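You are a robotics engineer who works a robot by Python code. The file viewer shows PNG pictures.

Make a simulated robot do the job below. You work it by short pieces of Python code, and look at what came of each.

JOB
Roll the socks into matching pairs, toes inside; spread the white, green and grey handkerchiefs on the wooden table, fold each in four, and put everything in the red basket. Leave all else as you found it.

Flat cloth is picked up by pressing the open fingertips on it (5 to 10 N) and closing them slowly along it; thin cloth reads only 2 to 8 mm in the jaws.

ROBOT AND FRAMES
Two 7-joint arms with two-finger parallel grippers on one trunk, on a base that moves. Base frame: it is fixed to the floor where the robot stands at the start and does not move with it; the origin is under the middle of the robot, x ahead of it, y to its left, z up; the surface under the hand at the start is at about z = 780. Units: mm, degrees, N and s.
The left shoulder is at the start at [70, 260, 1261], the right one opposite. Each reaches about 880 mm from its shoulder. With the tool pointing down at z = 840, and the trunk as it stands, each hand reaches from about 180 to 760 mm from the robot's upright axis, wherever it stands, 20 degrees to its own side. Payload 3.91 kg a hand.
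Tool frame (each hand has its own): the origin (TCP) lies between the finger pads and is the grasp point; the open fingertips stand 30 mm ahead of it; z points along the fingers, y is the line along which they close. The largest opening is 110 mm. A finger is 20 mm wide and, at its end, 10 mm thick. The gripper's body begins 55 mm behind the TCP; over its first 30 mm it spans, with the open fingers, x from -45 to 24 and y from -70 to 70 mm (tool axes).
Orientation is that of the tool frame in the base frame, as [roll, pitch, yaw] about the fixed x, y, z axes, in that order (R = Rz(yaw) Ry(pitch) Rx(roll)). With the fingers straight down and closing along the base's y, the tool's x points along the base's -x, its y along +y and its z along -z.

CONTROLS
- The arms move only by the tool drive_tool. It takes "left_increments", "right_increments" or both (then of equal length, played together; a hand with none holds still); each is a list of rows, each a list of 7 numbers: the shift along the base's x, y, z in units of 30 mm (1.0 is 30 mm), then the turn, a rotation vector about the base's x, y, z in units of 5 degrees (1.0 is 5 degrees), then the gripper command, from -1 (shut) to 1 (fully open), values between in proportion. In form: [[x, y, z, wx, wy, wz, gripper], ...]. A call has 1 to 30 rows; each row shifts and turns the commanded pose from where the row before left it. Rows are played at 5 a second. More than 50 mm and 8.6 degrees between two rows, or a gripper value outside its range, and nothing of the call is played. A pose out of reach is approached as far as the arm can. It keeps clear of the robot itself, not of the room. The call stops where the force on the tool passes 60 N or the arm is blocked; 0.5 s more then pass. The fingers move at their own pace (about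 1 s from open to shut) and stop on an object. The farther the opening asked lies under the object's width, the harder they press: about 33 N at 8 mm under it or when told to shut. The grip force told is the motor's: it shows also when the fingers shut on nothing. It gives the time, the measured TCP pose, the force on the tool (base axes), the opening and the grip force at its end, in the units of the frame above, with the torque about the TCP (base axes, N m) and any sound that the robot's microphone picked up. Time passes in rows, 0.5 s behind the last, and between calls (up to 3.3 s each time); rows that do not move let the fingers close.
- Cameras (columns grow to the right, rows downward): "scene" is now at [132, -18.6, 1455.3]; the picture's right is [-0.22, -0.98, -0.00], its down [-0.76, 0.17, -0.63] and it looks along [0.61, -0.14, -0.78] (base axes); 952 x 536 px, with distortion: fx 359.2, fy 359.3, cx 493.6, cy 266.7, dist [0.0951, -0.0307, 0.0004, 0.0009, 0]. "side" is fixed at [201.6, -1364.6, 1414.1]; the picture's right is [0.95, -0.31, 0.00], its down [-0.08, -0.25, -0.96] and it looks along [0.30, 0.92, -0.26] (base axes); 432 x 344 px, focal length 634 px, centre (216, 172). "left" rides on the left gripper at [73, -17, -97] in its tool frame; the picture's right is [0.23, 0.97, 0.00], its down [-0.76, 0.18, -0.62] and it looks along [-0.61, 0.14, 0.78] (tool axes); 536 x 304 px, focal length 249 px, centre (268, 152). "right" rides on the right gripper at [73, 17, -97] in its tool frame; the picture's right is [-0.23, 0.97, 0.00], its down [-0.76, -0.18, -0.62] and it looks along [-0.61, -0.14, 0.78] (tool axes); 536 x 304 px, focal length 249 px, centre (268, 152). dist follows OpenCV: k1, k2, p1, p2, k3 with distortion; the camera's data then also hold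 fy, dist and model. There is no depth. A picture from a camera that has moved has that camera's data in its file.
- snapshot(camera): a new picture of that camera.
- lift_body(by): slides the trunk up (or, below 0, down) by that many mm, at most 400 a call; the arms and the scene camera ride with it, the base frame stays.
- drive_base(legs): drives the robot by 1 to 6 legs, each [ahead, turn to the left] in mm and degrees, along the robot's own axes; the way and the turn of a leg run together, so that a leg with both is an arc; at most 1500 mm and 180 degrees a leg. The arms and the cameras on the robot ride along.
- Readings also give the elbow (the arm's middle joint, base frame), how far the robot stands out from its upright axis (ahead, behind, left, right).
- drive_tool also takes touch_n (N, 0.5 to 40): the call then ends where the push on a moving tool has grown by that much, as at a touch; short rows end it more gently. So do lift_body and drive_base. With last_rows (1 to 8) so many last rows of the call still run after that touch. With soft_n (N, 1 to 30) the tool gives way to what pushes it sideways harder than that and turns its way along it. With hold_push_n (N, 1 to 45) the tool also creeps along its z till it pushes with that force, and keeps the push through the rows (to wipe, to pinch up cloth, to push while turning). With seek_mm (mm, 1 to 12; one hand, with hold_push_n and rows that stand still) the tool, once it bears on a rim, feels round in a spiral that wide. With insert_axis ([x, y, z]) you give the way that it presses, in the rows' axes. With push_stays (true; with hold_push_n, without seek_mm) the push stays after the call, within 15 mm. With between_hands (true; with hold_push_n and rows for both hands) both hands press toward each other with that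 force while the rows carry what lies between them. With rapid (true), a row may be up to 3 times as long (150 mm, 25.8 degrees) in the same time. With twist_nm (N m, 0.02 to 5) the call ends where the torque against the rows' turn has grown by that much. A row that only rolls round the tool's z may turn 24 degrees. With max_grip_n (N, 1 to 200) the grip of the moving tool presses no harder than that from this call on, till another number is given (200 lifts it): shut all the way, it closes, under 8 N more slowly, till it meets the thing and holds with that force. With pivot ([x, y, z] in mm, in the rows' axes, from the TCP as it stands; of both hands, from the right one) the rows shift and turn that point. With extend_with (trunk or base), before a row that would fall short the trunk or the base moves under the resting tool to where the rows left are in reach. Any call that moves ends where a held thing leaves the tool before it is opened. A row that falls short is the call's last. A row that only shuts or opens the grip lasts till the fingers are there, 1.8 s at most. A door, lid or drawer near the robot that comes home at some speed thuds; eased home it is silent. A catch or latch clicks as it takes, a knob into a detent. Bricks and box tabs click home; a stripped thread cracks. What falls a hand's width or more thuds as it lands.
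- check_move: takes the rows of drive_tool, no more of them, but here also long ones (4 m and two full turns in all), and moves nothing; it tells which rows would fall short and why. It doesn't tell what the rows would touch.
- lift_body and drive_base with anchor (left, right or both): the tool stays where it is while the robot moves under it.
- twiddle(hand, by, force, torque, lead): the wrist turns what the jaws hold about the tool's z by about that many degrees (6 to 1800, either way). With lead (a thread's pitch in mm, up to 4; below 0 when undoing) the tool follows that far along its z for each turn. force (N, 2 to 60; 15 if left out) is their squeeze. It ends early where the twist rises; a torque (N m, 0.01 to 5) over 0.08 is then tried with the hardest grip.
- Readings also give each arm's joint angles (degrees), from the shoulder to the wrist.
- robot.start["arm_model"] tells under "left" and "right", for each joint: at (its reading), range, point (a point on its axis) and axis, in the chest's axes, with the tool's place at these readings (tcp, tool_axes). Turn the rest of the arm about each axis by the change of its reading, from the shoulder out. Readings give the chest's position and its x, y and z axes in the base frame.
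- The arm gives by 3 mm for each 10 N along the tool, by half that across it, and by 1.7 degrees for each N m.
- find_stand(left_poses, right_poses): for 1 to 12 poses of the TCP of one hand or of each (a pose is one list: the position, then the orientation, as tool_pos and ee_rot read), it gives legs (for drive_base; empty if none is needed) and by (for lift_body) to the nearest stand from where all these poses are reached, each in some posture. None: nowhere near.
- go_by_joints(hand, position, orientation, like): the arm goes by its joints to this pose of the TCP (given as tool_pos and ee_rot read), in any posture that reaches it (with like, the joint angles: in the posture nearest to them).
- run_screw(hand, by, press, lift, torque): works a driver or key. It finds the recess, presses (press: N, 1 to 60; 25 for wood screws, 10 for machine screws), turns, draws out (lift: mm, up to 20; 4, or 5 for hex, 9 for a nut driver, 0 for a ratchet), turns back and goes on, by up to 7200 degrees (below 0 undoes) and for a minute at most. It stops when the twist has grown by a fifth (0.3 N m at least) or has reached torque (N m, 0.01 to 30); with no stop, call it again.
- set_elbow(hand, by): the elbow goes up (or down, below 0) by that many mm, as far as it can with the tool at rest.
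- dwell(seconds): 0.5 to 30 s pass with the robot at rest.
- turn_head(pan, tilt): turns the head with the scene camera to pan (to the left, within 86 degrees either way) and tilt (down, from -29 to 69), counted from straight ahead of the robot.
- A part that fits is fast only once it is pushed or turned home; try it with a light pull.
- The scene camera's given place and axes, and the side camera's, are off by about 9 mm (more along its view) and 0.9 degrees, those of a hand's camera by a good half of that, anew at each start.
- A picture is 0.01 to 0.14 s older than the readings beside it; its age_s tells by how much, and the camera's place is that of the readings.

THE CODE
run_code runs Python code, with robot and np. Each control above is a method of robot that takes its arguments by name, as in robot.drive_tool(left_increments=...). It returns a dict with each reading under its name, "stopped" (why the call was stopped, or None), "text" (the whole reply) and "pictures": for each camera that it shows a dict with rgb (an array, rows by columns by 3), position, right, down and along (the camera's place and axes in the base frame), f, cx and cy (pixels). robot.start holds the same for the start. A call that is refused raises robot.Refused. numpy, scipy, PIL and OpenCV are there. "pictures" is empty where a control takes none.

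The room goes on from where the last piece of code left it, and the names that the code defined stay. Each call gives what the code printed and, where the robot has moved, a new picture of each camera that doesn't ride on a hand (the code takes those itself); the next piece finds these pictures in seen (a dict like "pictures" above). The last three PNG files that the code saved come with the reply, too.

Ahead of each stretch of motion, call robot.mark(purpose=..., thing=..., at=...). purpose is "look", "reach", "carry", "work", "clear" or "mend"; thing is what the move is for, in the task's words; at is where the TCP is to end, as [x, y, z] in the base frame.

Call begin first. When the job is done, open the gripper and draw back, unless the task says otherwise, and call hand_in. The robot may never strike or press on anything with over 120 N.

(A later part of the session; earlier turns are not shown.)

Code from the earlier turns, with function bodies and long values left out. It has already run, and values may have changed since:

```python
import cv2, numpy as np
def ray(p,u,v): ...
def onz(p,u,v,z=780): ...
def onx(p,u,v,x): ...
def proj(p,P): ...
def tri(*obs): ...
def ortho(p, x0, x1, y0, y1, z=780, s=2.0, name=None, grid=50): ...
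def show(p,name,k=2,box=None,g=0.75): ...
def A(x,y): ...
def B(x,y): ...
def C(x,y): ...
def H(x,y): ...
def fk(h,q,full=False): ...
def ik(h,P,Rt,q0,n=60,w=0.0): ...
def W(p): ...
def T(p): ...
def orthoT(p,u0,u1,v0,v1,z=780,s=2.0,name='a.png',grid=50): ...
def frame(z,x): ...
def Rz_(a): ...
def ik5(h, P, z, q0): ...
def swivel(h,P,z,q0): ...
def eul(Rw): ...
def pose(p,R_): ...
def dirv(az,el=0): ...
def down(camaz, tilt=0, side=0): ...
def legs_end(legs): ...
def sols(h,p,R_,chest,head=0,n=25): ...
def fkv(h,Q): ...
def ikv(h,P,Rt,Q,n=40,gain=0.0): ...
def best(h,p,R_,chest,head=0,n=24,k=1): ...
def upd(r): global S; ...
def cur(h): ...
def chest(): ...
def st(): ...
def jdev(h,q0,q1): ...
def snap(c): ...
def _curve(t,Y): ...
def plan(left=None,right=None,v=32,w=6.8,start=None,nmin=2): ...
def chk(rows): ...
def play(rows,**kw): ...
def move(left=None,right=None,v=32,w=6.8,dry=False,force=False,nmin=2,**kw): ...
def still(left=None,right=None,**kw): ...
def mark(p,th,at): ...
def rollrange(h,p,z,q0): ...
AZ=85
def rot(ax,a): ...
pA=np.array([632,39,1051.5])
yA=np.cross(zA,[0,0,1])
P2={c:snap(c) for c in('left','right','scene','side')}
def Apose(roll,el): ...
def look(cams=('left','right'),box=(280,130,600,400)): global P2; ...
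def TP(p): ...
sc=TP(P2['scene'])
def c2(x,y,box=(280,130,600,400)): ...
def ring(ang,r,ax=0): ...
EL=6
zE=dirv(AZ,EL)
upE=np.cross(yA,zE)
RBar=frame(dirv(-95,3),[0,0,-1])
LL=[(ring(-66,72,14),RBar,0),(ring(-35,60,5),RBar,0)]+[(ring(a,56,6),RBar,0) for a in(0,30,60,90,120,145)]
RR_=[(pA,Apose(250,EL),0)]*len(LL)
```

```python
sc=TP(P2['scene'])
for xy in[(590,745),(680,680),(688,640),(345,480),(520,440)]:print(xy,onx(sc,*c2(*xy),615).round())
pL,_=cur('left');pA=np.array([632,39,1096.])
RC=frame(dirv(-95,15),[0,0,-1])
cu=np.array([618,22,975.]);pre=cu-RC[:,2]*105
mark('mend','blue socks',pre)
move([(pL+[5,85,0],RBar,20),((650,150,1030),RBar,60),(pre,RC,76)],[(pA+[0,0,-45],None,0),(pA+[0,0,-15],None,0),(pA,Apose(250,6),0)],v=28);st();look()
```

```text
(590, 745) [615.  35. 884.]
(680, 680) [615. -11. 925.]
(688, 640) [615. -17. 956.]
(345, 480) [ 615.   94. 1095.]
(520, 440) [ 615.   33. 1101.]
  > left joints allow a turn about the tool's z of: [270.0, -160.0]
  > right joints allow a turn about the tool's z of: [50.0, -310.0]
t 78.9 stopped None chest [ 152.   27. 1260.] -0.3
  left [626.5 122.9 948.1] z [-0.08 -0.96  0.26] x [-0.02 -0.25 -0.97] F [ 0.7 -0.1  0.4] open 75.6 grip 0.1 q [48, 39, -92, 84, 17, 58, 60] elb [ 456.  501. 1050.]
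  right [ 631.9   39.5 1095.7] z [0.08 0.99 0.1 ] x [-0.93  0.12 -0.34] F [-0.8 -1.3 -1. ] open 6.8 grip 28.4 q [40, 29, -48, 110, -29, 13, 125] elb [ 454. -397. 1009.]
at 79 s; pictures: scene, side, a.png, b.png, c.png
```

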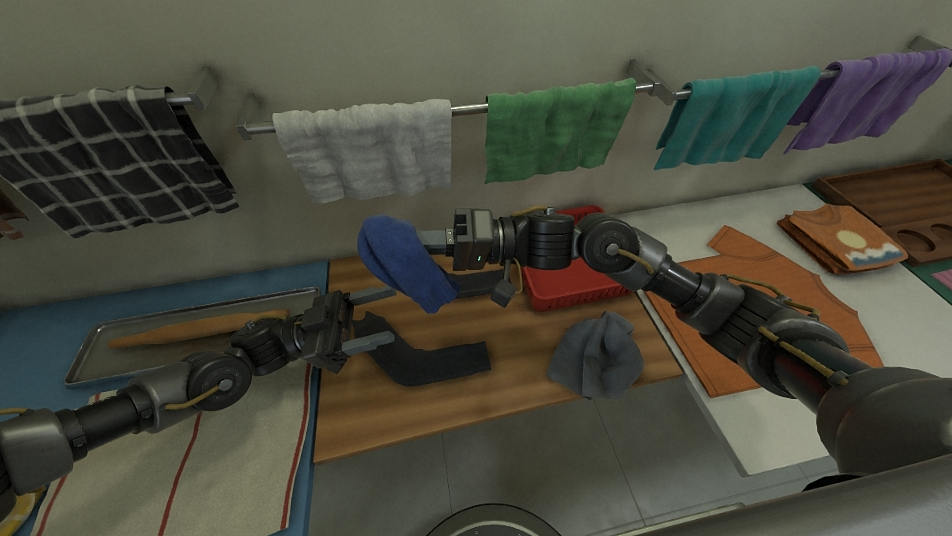

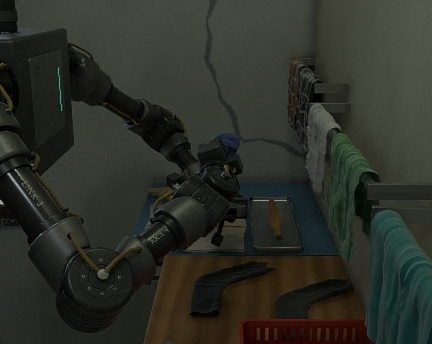

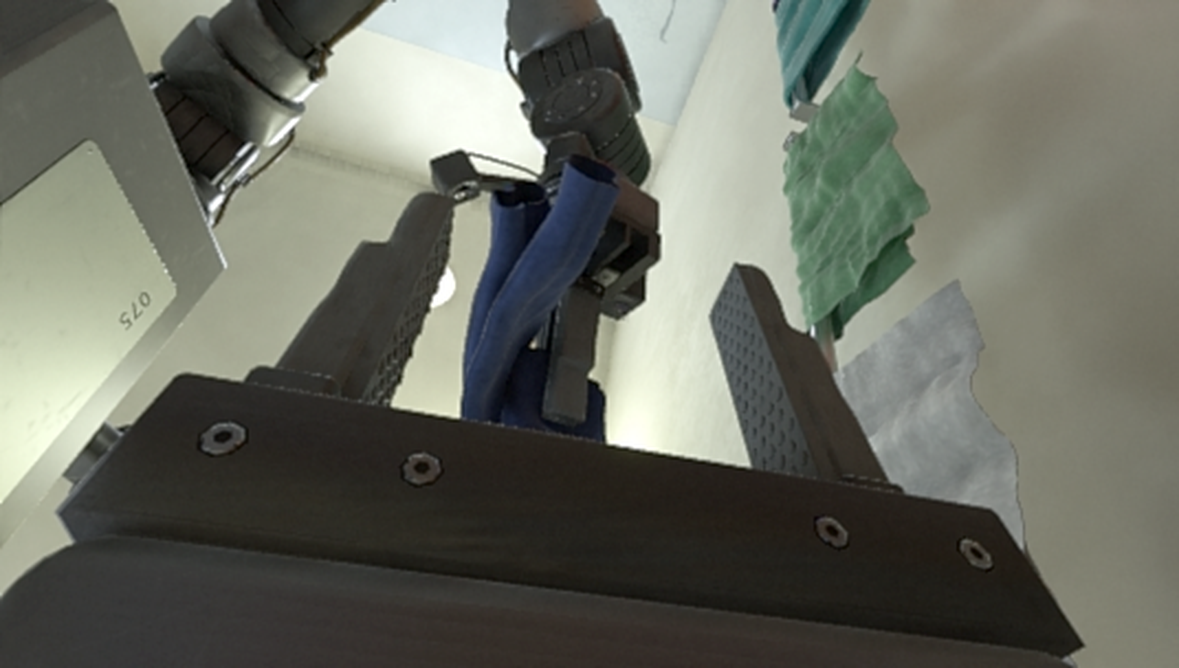

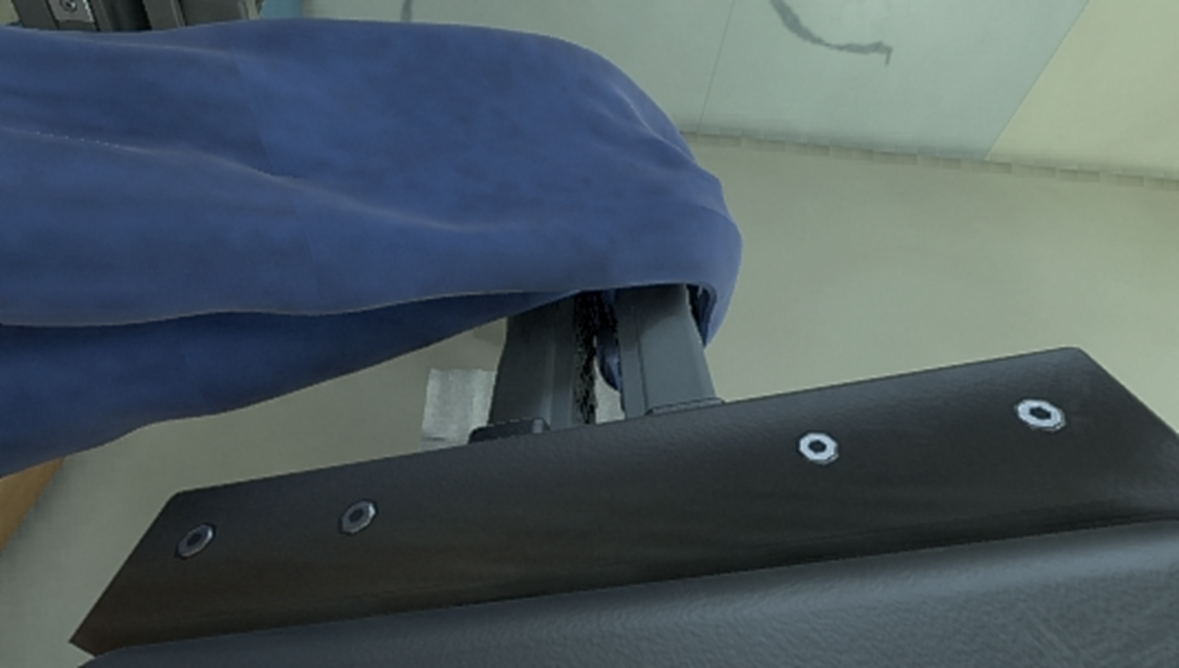

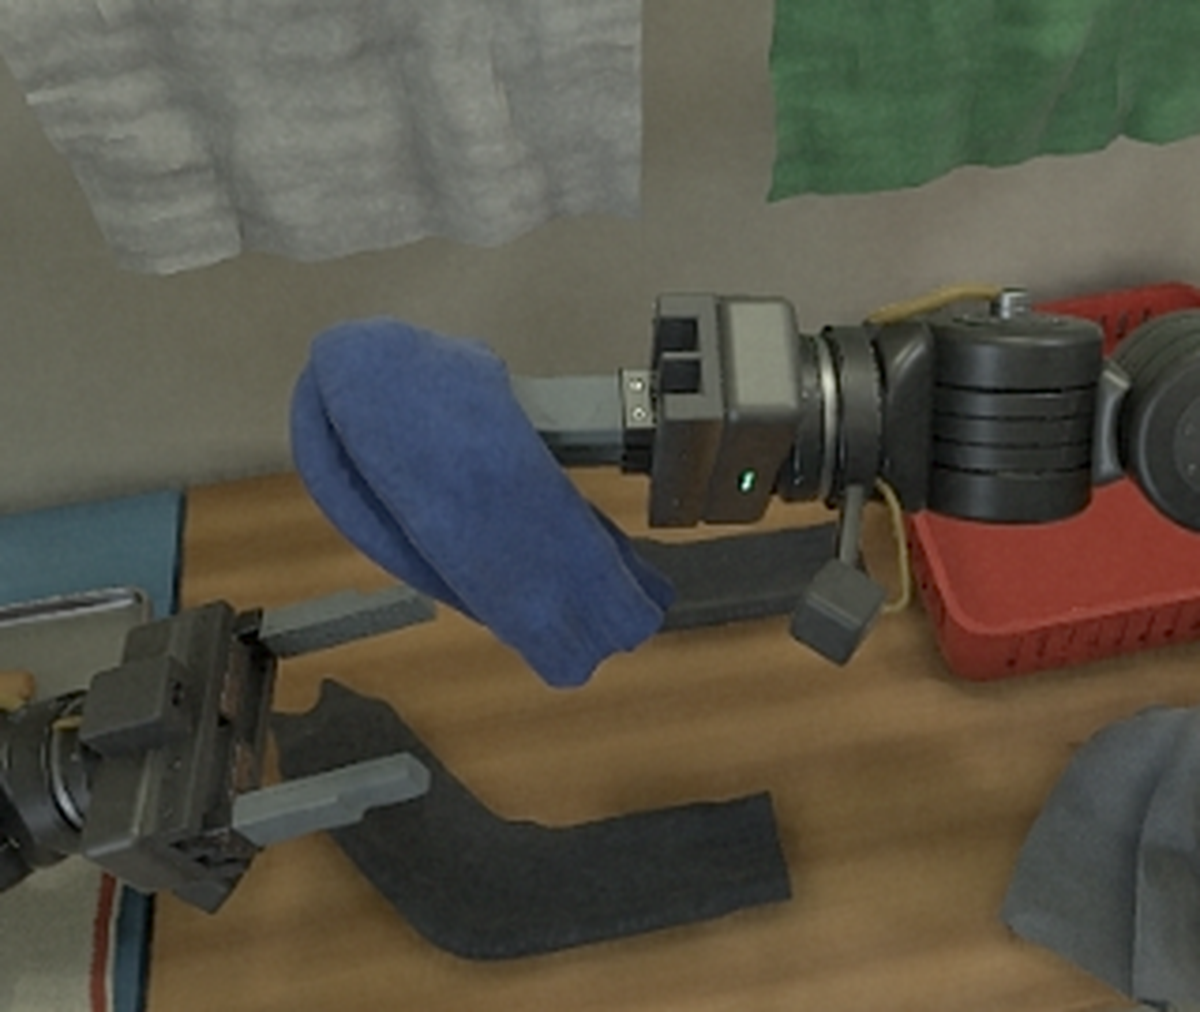

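```python
sc=TP(P2['scene']);lc=TP(P2['left'])
def h2(x,y):return (x+.5)/2.2-.5,(y+.5)/2.2-.5
print('near cuff outer',tri((sc,*c2(562,686)),(lc,*h2(505,200))))
print('near cuff inner',tri((sc,*c2(660,625)),(lc,*h2(535,188))))
print('far cuff inner',tri((sc,*c2(672,590)),(lc,*h2(595,160))))
for u in(600,610,620,630):print(u,onx(sc,*c2(562,686),u).round(),onx(sc,*c2(660,625),u).round(),onx(sc,*c2(672,590),u).round())
o,r=ray(lc,*h2(590,168));print([(o+r*t).round() for t in(180,200,220,240)])
o,r=ray(lc,*h2(520,192));print([(o+r*t).round() for t in(180,200,220,240)])
```

```text
near cuff outer (array([587.96401245,  39.13179239, 988.55077552]), [4.2, 4.2])
near cuff inner (array([ 593.25689921,   -2.73167786, 1012.35636524]), [5.4, 5.4])
far cuff inner (array([617.85225855, -11.33956662, 996.96292454]), [3.5, 3.5])
600 [600.  39. 963.] [600.  -5. 994.] [ 600.  -12. 1016.]
610 [610.  40. 947.] [610.  -5. 979.] [ 610.  -12. 1002.]
620 [620.  41. 931.] [620.  -6. 964.] [620. -13. 989.]
630 [630.  42. 916.] [630.  -6. 950.] [630. -14. 975.]
[array([618.,  53., 959.]), array([619.,  36., 970.]), array([619.,  20., 982.]), array([619.,   4., 994.])]
[array([599.,  61., 968.]), array([597.,  46., 981.]), array([595.,  31., 994.]), array([ 593.,   15., 1006.])]
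at 79 s; pictures: none, as the robot has not moved
```

```python
mark('mend','blue socks',pA)
move(None,[(pA,Apose(180,8),0)],w=7);st();look()
```

```text
> right joints allow a turn about the tool's z of: [120.0, -240.0]
t 81.5 stopped None chest [ 152.   27. 1260.] -0.3
  left [626.9 123.  948. ] z [-0.08 -0.96  0.25] x [-0.02 -0.25 -0.97] F [ 0.5 -0.1  0.5] open 75.6 grip 0.1 q [48, 39, -92, 84, 16, 58, 60] elb [ 456.  501. 1051.]
  right [ 632.1   39.  1096. ] z [0.09 0.99 0.14] x [ 0.01  0.14 -0.99] F [-0.4 -1.3 -0.6] open 6.8 grip 29.1 q [42, 31, -55, 110, -20, 15, 56] elb [ 460. -409. 1023.]
at 82 s; pictures: scene, side, a.png, b.png, c.png
```

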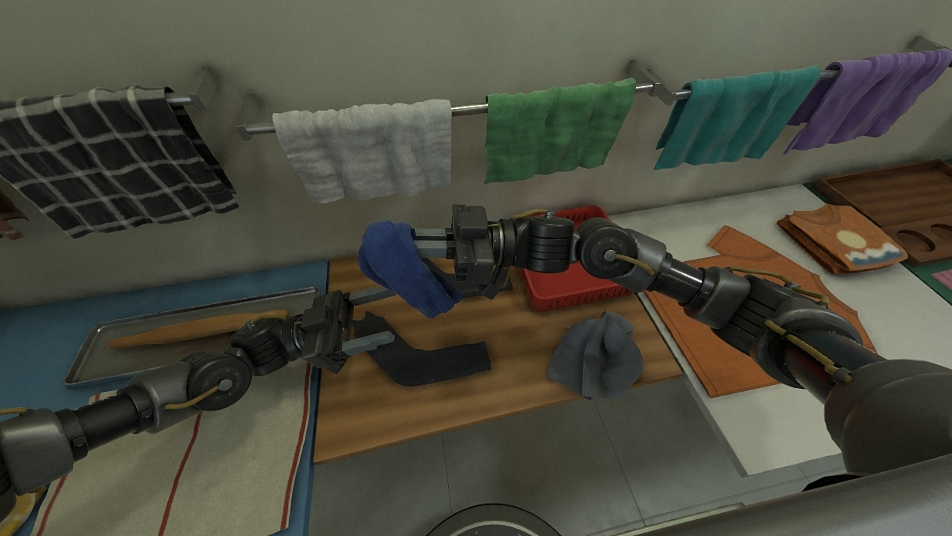

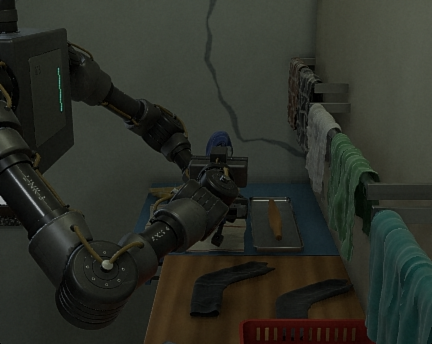

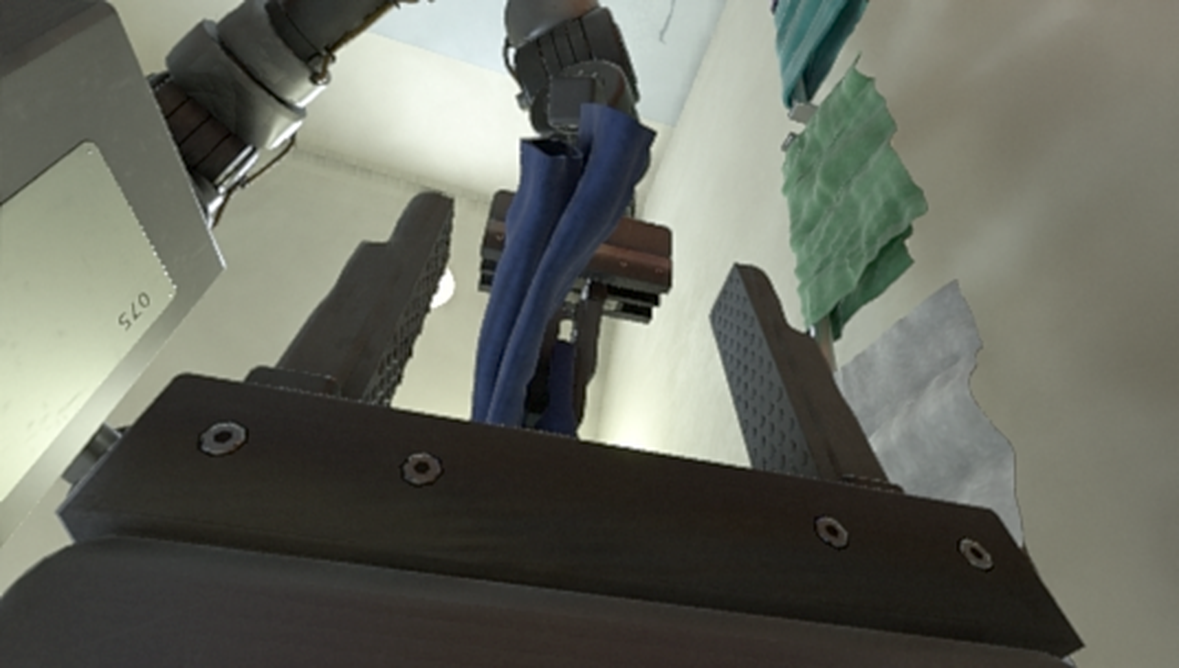

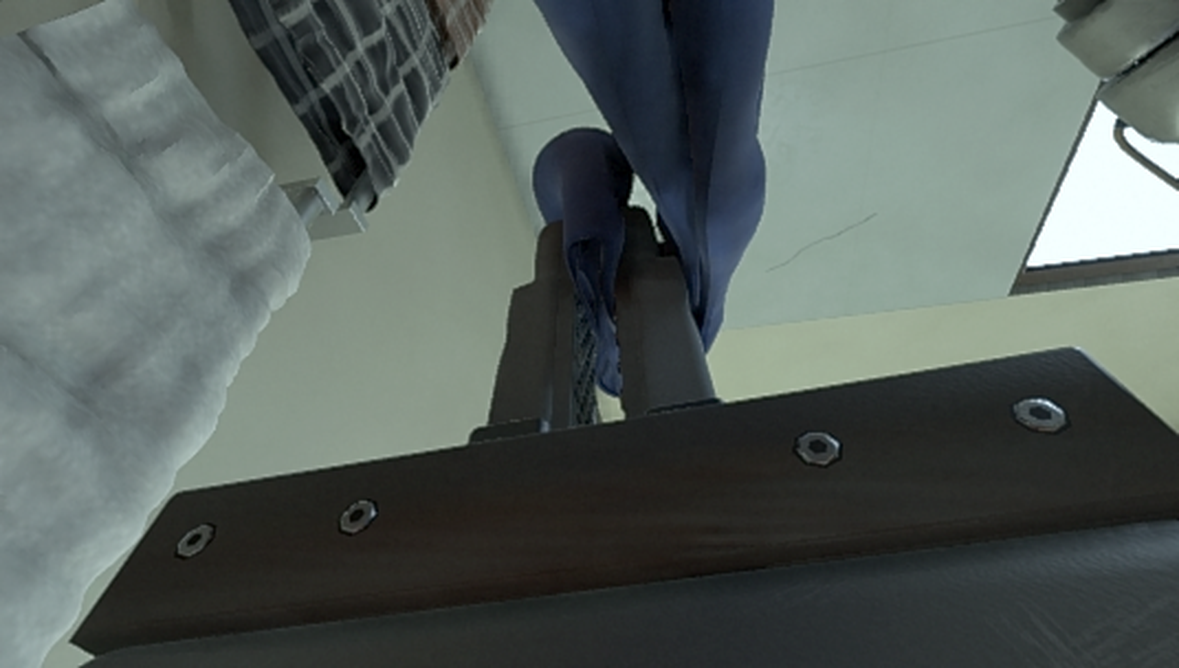

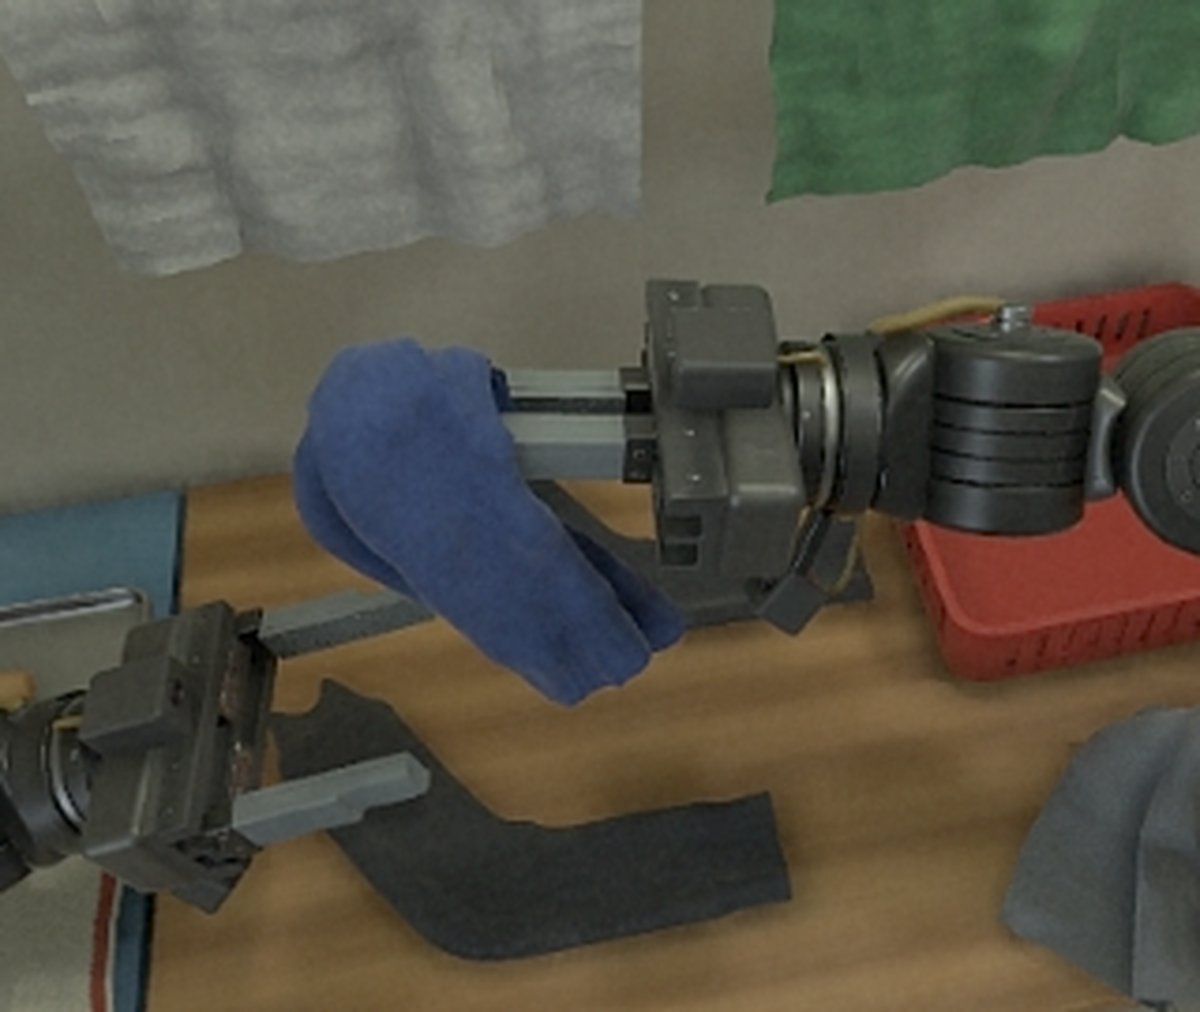

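```python
sc=TP(P2['scene']);lc=TP(P2['left'])
print('near cuff outer',tri((sc,*c2(570,703)),(lc,*h2(523,141))))
print('near cuff inner',tri((sc,*c2(648,662)),(lc,*h2(580,156))))
print('far cuff inner',tri((sc,*c2(684,628)),(lc,*h2(654,132))))
for xy in[(583,105),(523,141)]:
    o,r=ray(lc,*h2(*xy));print([(o+r*t).round() for t in(170,190,210,230)])
for xy in[(296,480),(320,380),(505,400),(410,340)]:print(onx(sc,*c2(*xy),620).round())
```

```text
near cuff outer (array([592.85038804,  37.55293787, 964.37721354]), [2.4, 2.4])
near cuff inner (array([605.50454644,   6.04731667, 979.20362918]), [11.1, 11.1])
far cuff inner (array([630.00910376, -10.47004253, 967.59812579]), [14.1, 14.1])
[array([612.,  52., 939.]), array([612.,  35., 949.]), array([611.,  18., 959.]), array([611.,   0., 969.])]
[array([598.,  61., 950.]), array([596.,  44., 961.]), array([593.,  28., 973.]), array([591.,  12., 984.])]
[ 620.  110. 1094.]
[ 620.   90. 1139.]
[ 620.   35. 1117.]
[ 620.   60. 1150.]
at 82 s; pictures: none, as the robot has not moved
```

```python
RC=frame(dirv(-95,20),[0,0,-1]);cu=np.array([609,25,985.])
mark('reach','blue socks',cu)
move([(cu-RC[:,2]*60,RC,76),(cu,RC,70)],None,v=18)
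still([40,20,0,0],None);st();look()
def orbit(pA,L0,r,th1,a0,a1,el0,el1,ax=14,shift=(0,0,0),brl=250,n=11):
    LL=[];RR_=[]
    for i in range(1,n+1):
        f=i/n;th=th1*f;ar=a0+(a1-a0)*f;el=el0+(el1-el0)*f;c=pA+np.array(shift)*min(1,f*4)
        z=dirv(AZ,el);up=np.cross(yA,z);d=lambda a:np.sin(np.radians(a))*yA-np.cos(np.radians(a))*up
        L=L0-r*np.radians(th+ar-a0);axx=ax-(1-min(1,f*5))*25
        p=c+z*axx+r*d(th-90)+L*d(th)
        b=th if th<brl-60 else brl-60+60*np.tanh((th-brl+60)/60)
        LL.append((p,frame(-z,d(b)),0));RR_.append((c,Apose(ar,el),0))
    return LL,RR_
LL,RR_=orbit(pA,110,20,330,180,85,8,4,shift=(-25,0,-10))
for a in LL:print(a[0].round(),a[1][:,0].round(2))
rows,tr=move(LL,RR_,v=20,dry=True)
```

```text
> left joints allow a turn about the tool's z of: [260.0, -160.0]
  > left joints allow a turn about the tool's z of: [260.0, -160.0]
t 85.0 stopped None chest [ 152.   26. 1261.] -0.3
  left [609.   24.8 984.9] z [-0.08 -0.93  0.35] x [-0.03 -0.35 -0.94] F [ 0.2 -0.   0.5] open 4.0 grip 33.4 q [47, 30, -91, 89, 18, 47, 60] elb [ 476.  449. 1029.]
  right [ 632.3   38.9 1095.9] z [0.09 0.99 0.14] x [ 0.    0.14 -0.99] F [-0.5 -1.2 -1. ] open 6.8 grip 28.6 q [42, 31, -55, 110, -20, 15, 56] elb [ 459. -410. 1023.]
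[658.  49. 994.] [ 0.51  0.07 -0.86]
[ 688.   52. 1026.] [ 0.87 -0.01 -0.5 ]
[ 696.   48. 1068.] [ 1.   -0.09 -0.  ]
[ 687.   43. 1110.] [ 0.86 -0.13  0.5 ]
[ 661.   43. 1140.] [ 0.49 -0.14  0.86]
[ 628.   45. 1152.] [-0.01 -0.1   0.99]
[ 596.   48. 1147.] [-0.49 -0.04  0.87]
[ 574.   52. 1130.] [-0.78  0.01  0.63]
[ 565.   55. 1107.] [-0.88  0.04  0.46]
[ 568.   56. 1087.] [-0.92  0.05  0.39]
[ 577.   57. 1073.] [-0.93  0.06  0.36]
rows 40 left hand would fall short: row 20 (row 20: joint 3, 7 at its end (1 is at the shoulder); short by 14.0 mm and 3.0 degrees; another posture of the arm reaches the last pose; with extend_with the robot looks for a place from which the rows are in reach)
at 86 s; pictures: scene, side, a.png, b.png, c.png
```

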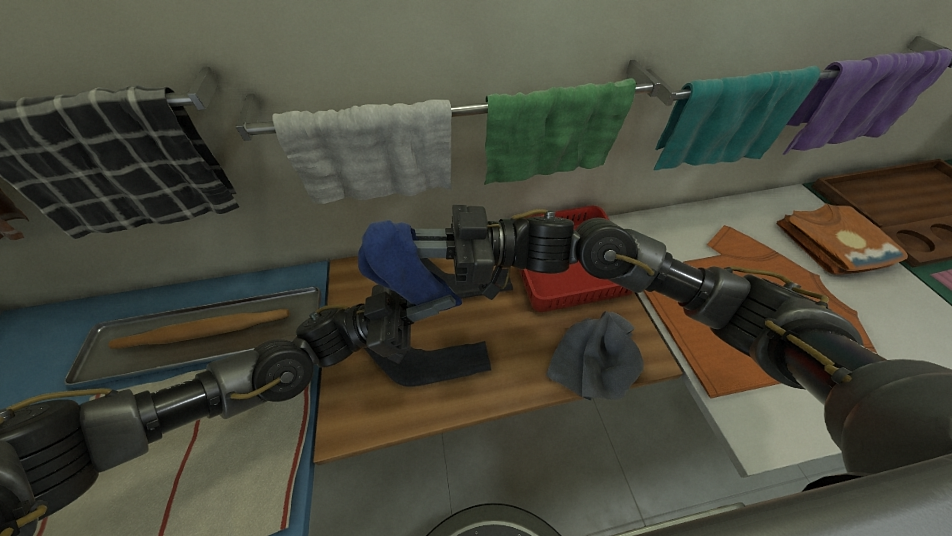

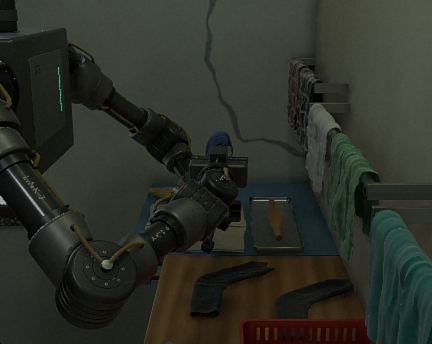

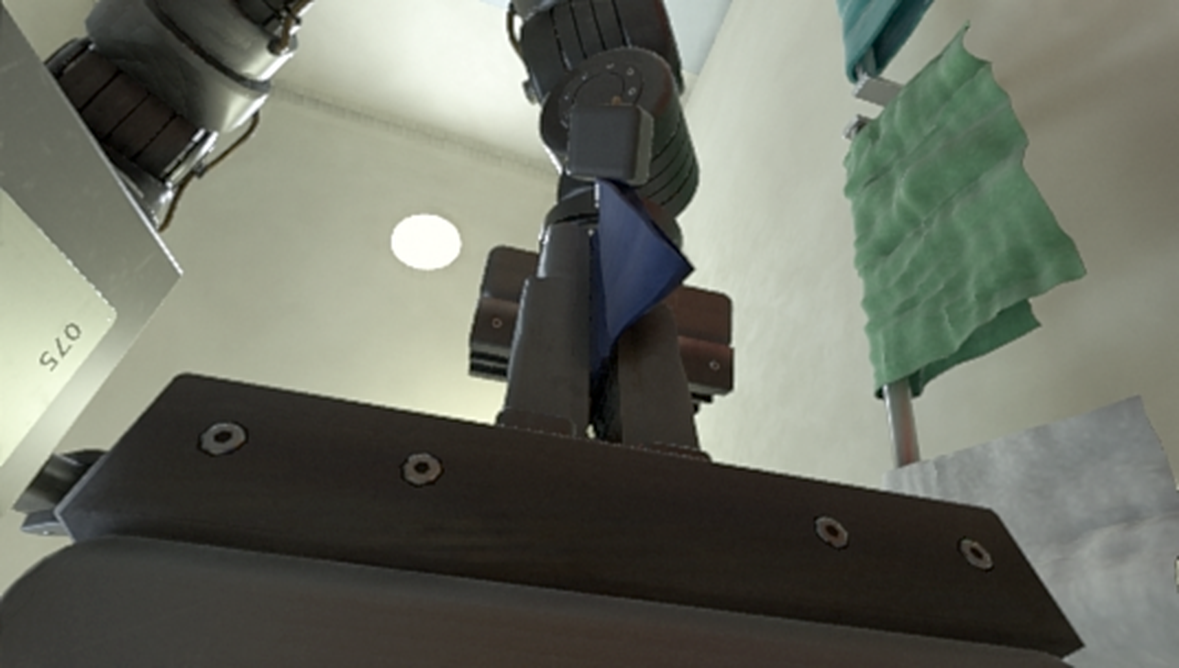

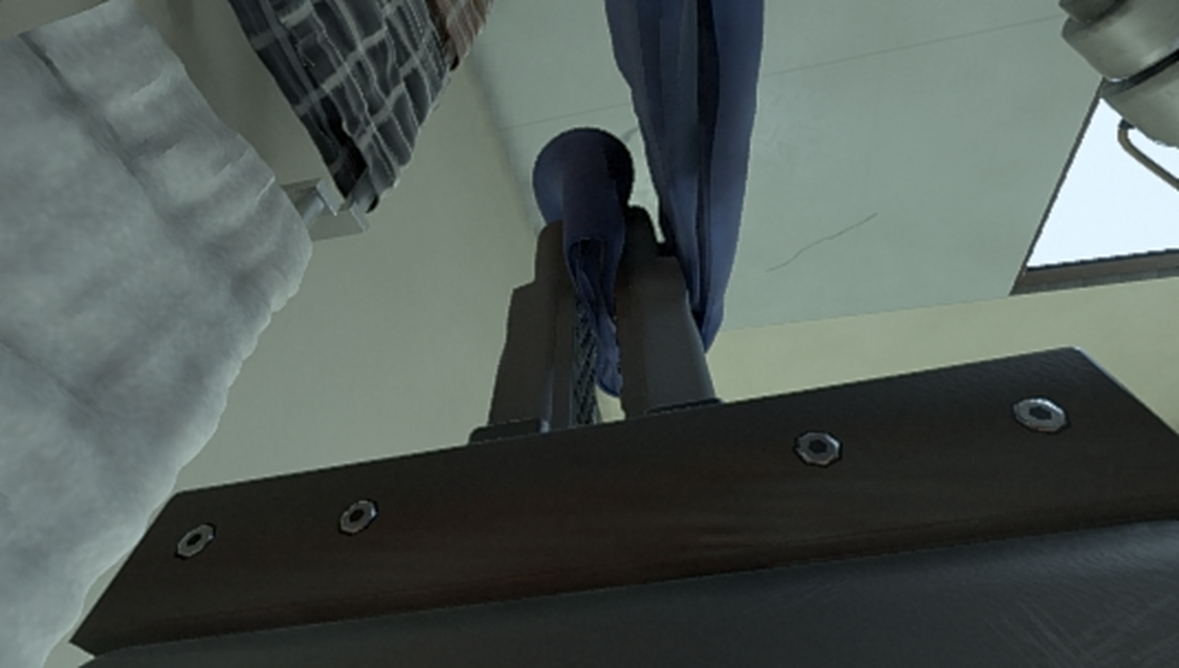

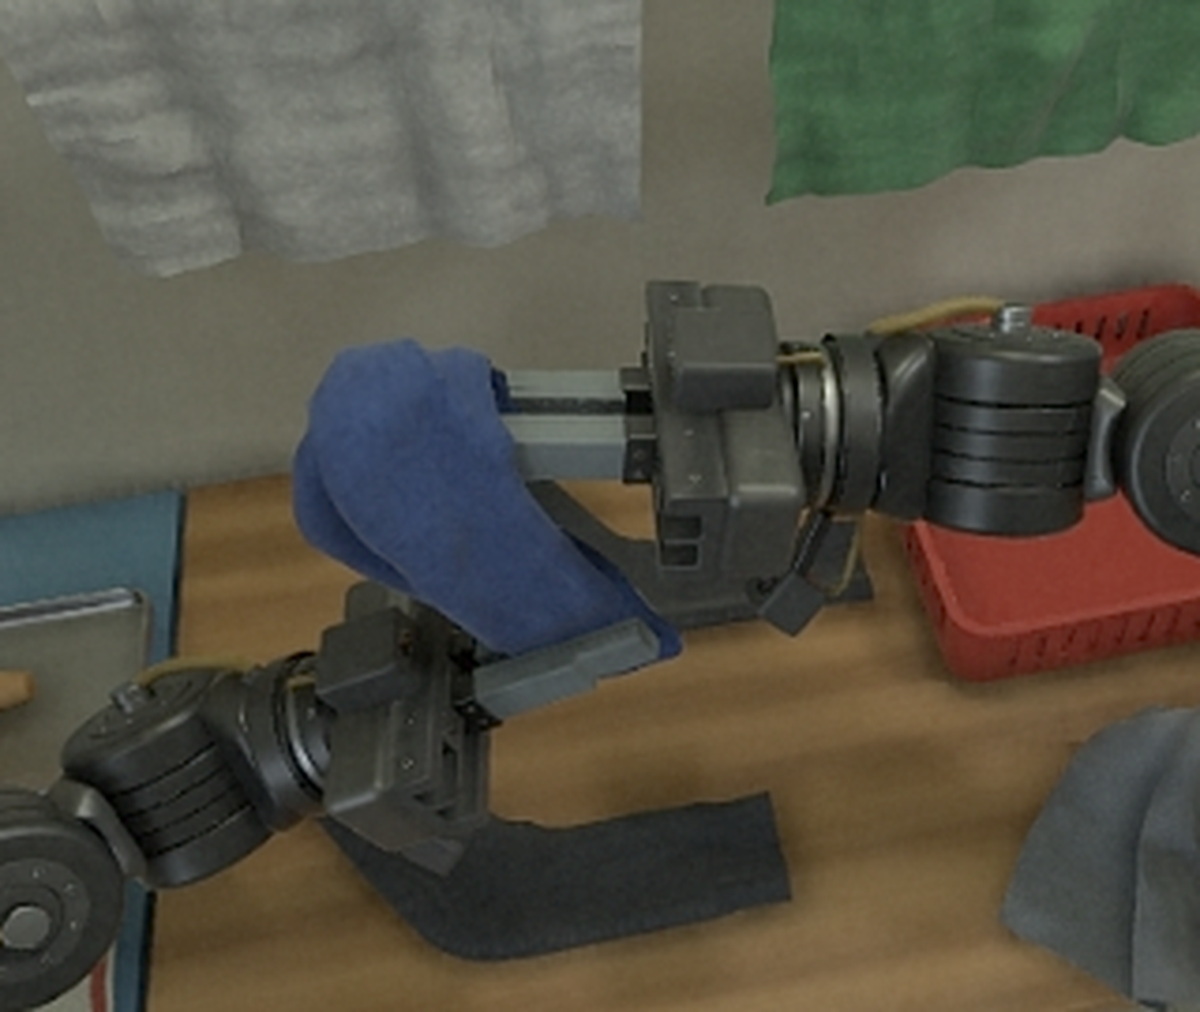

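```python
LL,RR_=orbit(pA,108,20,330,180,85,8,4,shift=(-25,0,-10),brl=232)
rows,tr=move(LL,RR_,v=20,dry=True)
mark('work','blue socks',LL[5][0])
move(LL[:6],RR_[:6],v=20);st();look()
```

```text
rows 38 every row is in reach
  > left joints allow a turn about the tool's z of: [80.0, -270.0]
  > right joints allow a turn about the tool's z of: [170.0, -180.0]
t 95.9 stopped None chest [ 152.   26. 1260.] -0.3
  left [ 628.2   44.4 1150.3] z [-0.09 -0.99 -0.1 ] x [-0.01 -0.1   1.  ] F [ 0.4  0.1 -0.5] open 4.0 grip 32.7 q [98, 38, -123, 113, 20, 22, -97] elb [ 539.  495. 1291.]
  right [ 607.5   38.5 1086. ] z [0.09 0.99 0.1 ] x [ 0.79 -0.01 -0.62] F [-0.5 -1.2  0.1] open 6.8 grip 28.9 q [43, 34, -61, 115, -17, 11, 5] elb [ 455. -425. 1031.]
at 96 s; pictures: scene, side, a.png, b.png, c.png
```

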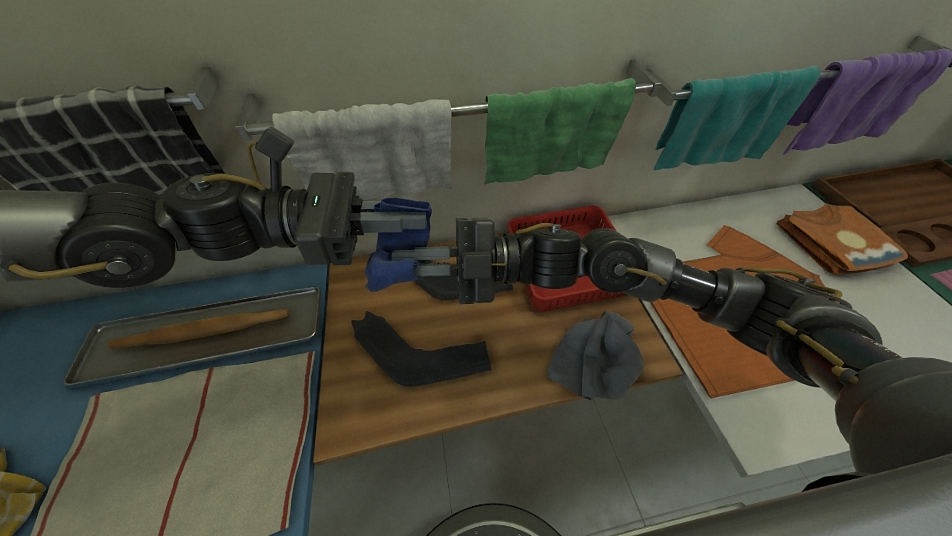

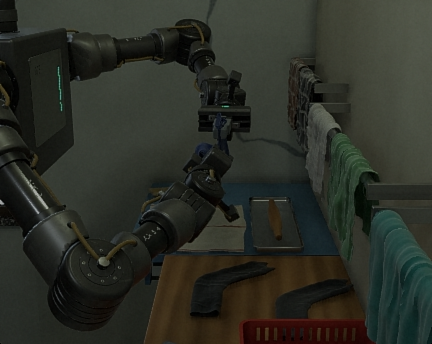

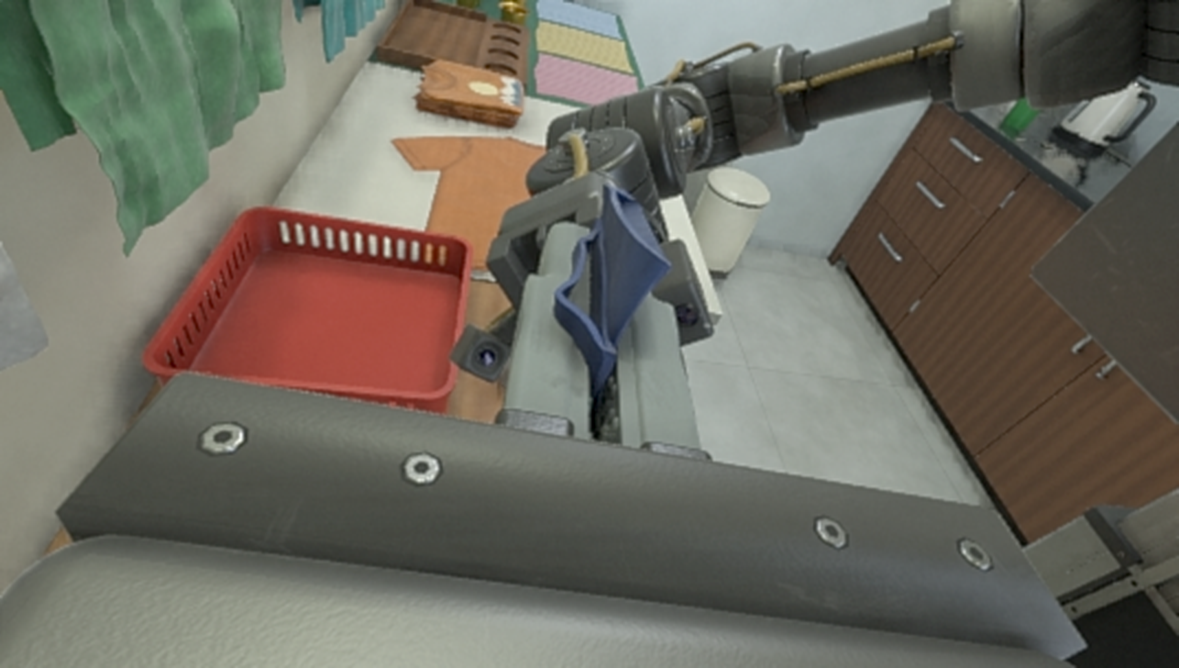

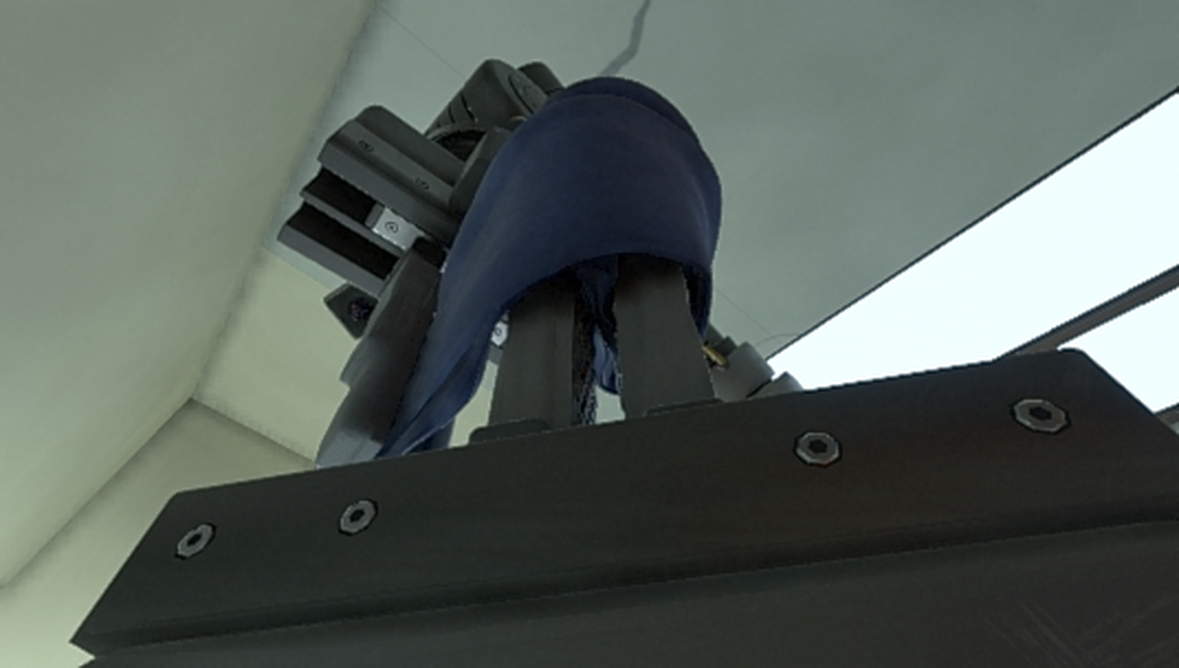

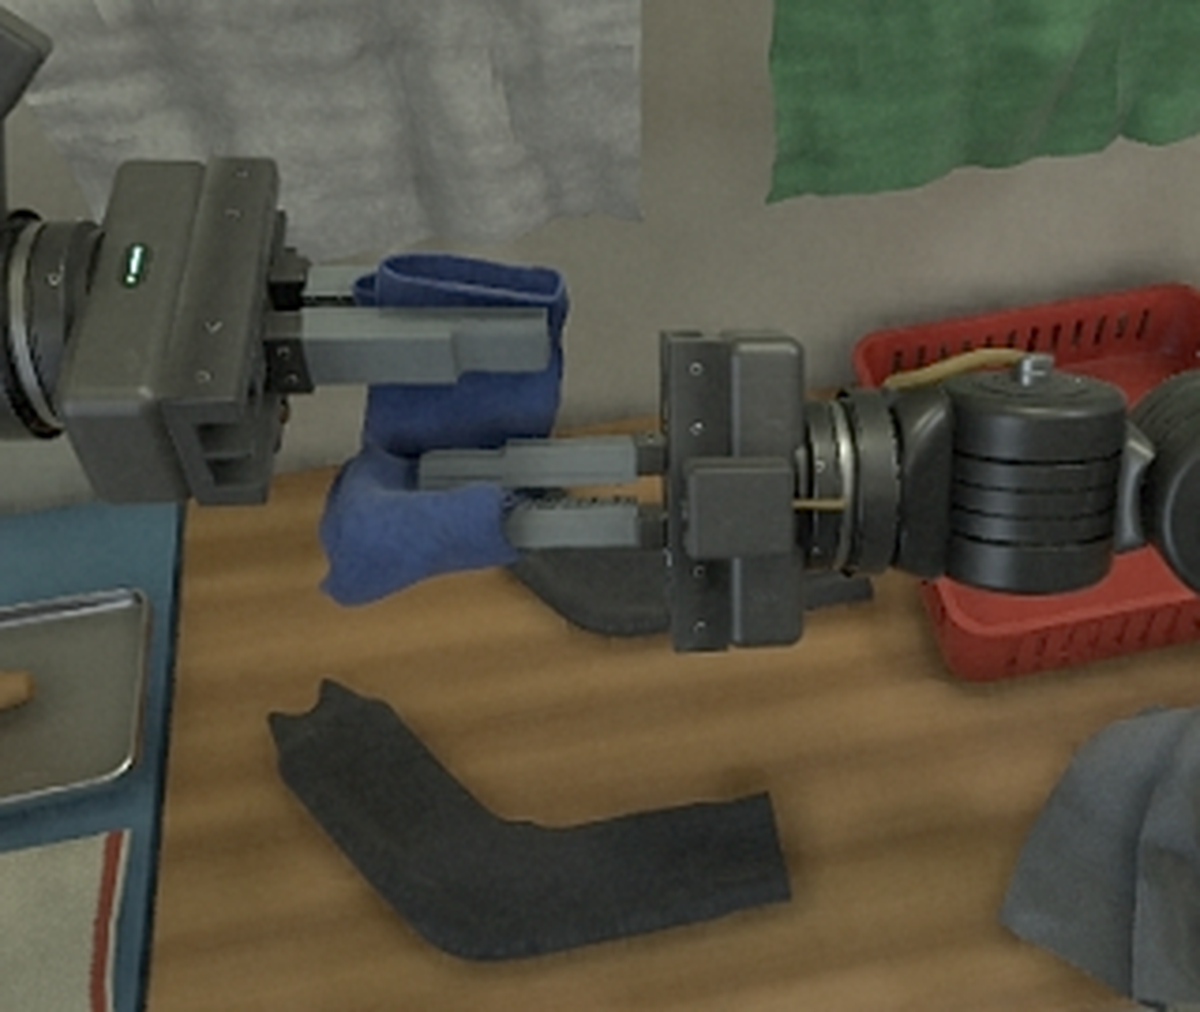

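```python
mark('work','blue socks',LL[-1][0])
move(LL[6:],RR_[6:],v=14);st();look()
```

```text
> left joints allow a turn about the tool's z of: [10.0, -340.0]
  > right joints allow a turn about the tool's z of: [210.0, -140.0]
t 98.7 stopped None chest [ 152.   27. 1259.] -0.3
  left [ 574.6   55.7 1081. ] z [-0.09 -0.99 -0.06] x [-0.79  0.03  0.61] F [-8.1 -1.  17.6] open 4.7 grip 32.7 q [90, 40, -127, 119, 24, 19, -162] elb [ 532.  507. 1239.]
  right [ 610.3   38.3 1079.3] z [0.09 0.99 0.05] x [ 0.99 -0.1   0.1 ] F [  7.8  -0.5 -18.2] open 6.8 grip 29.0 q [47, 36, -66, 115, -14, 10, -37] elb [ 466. -433. 1049.]
at 99 s; pictures: scene, side, a.png, b.png, c.png
```

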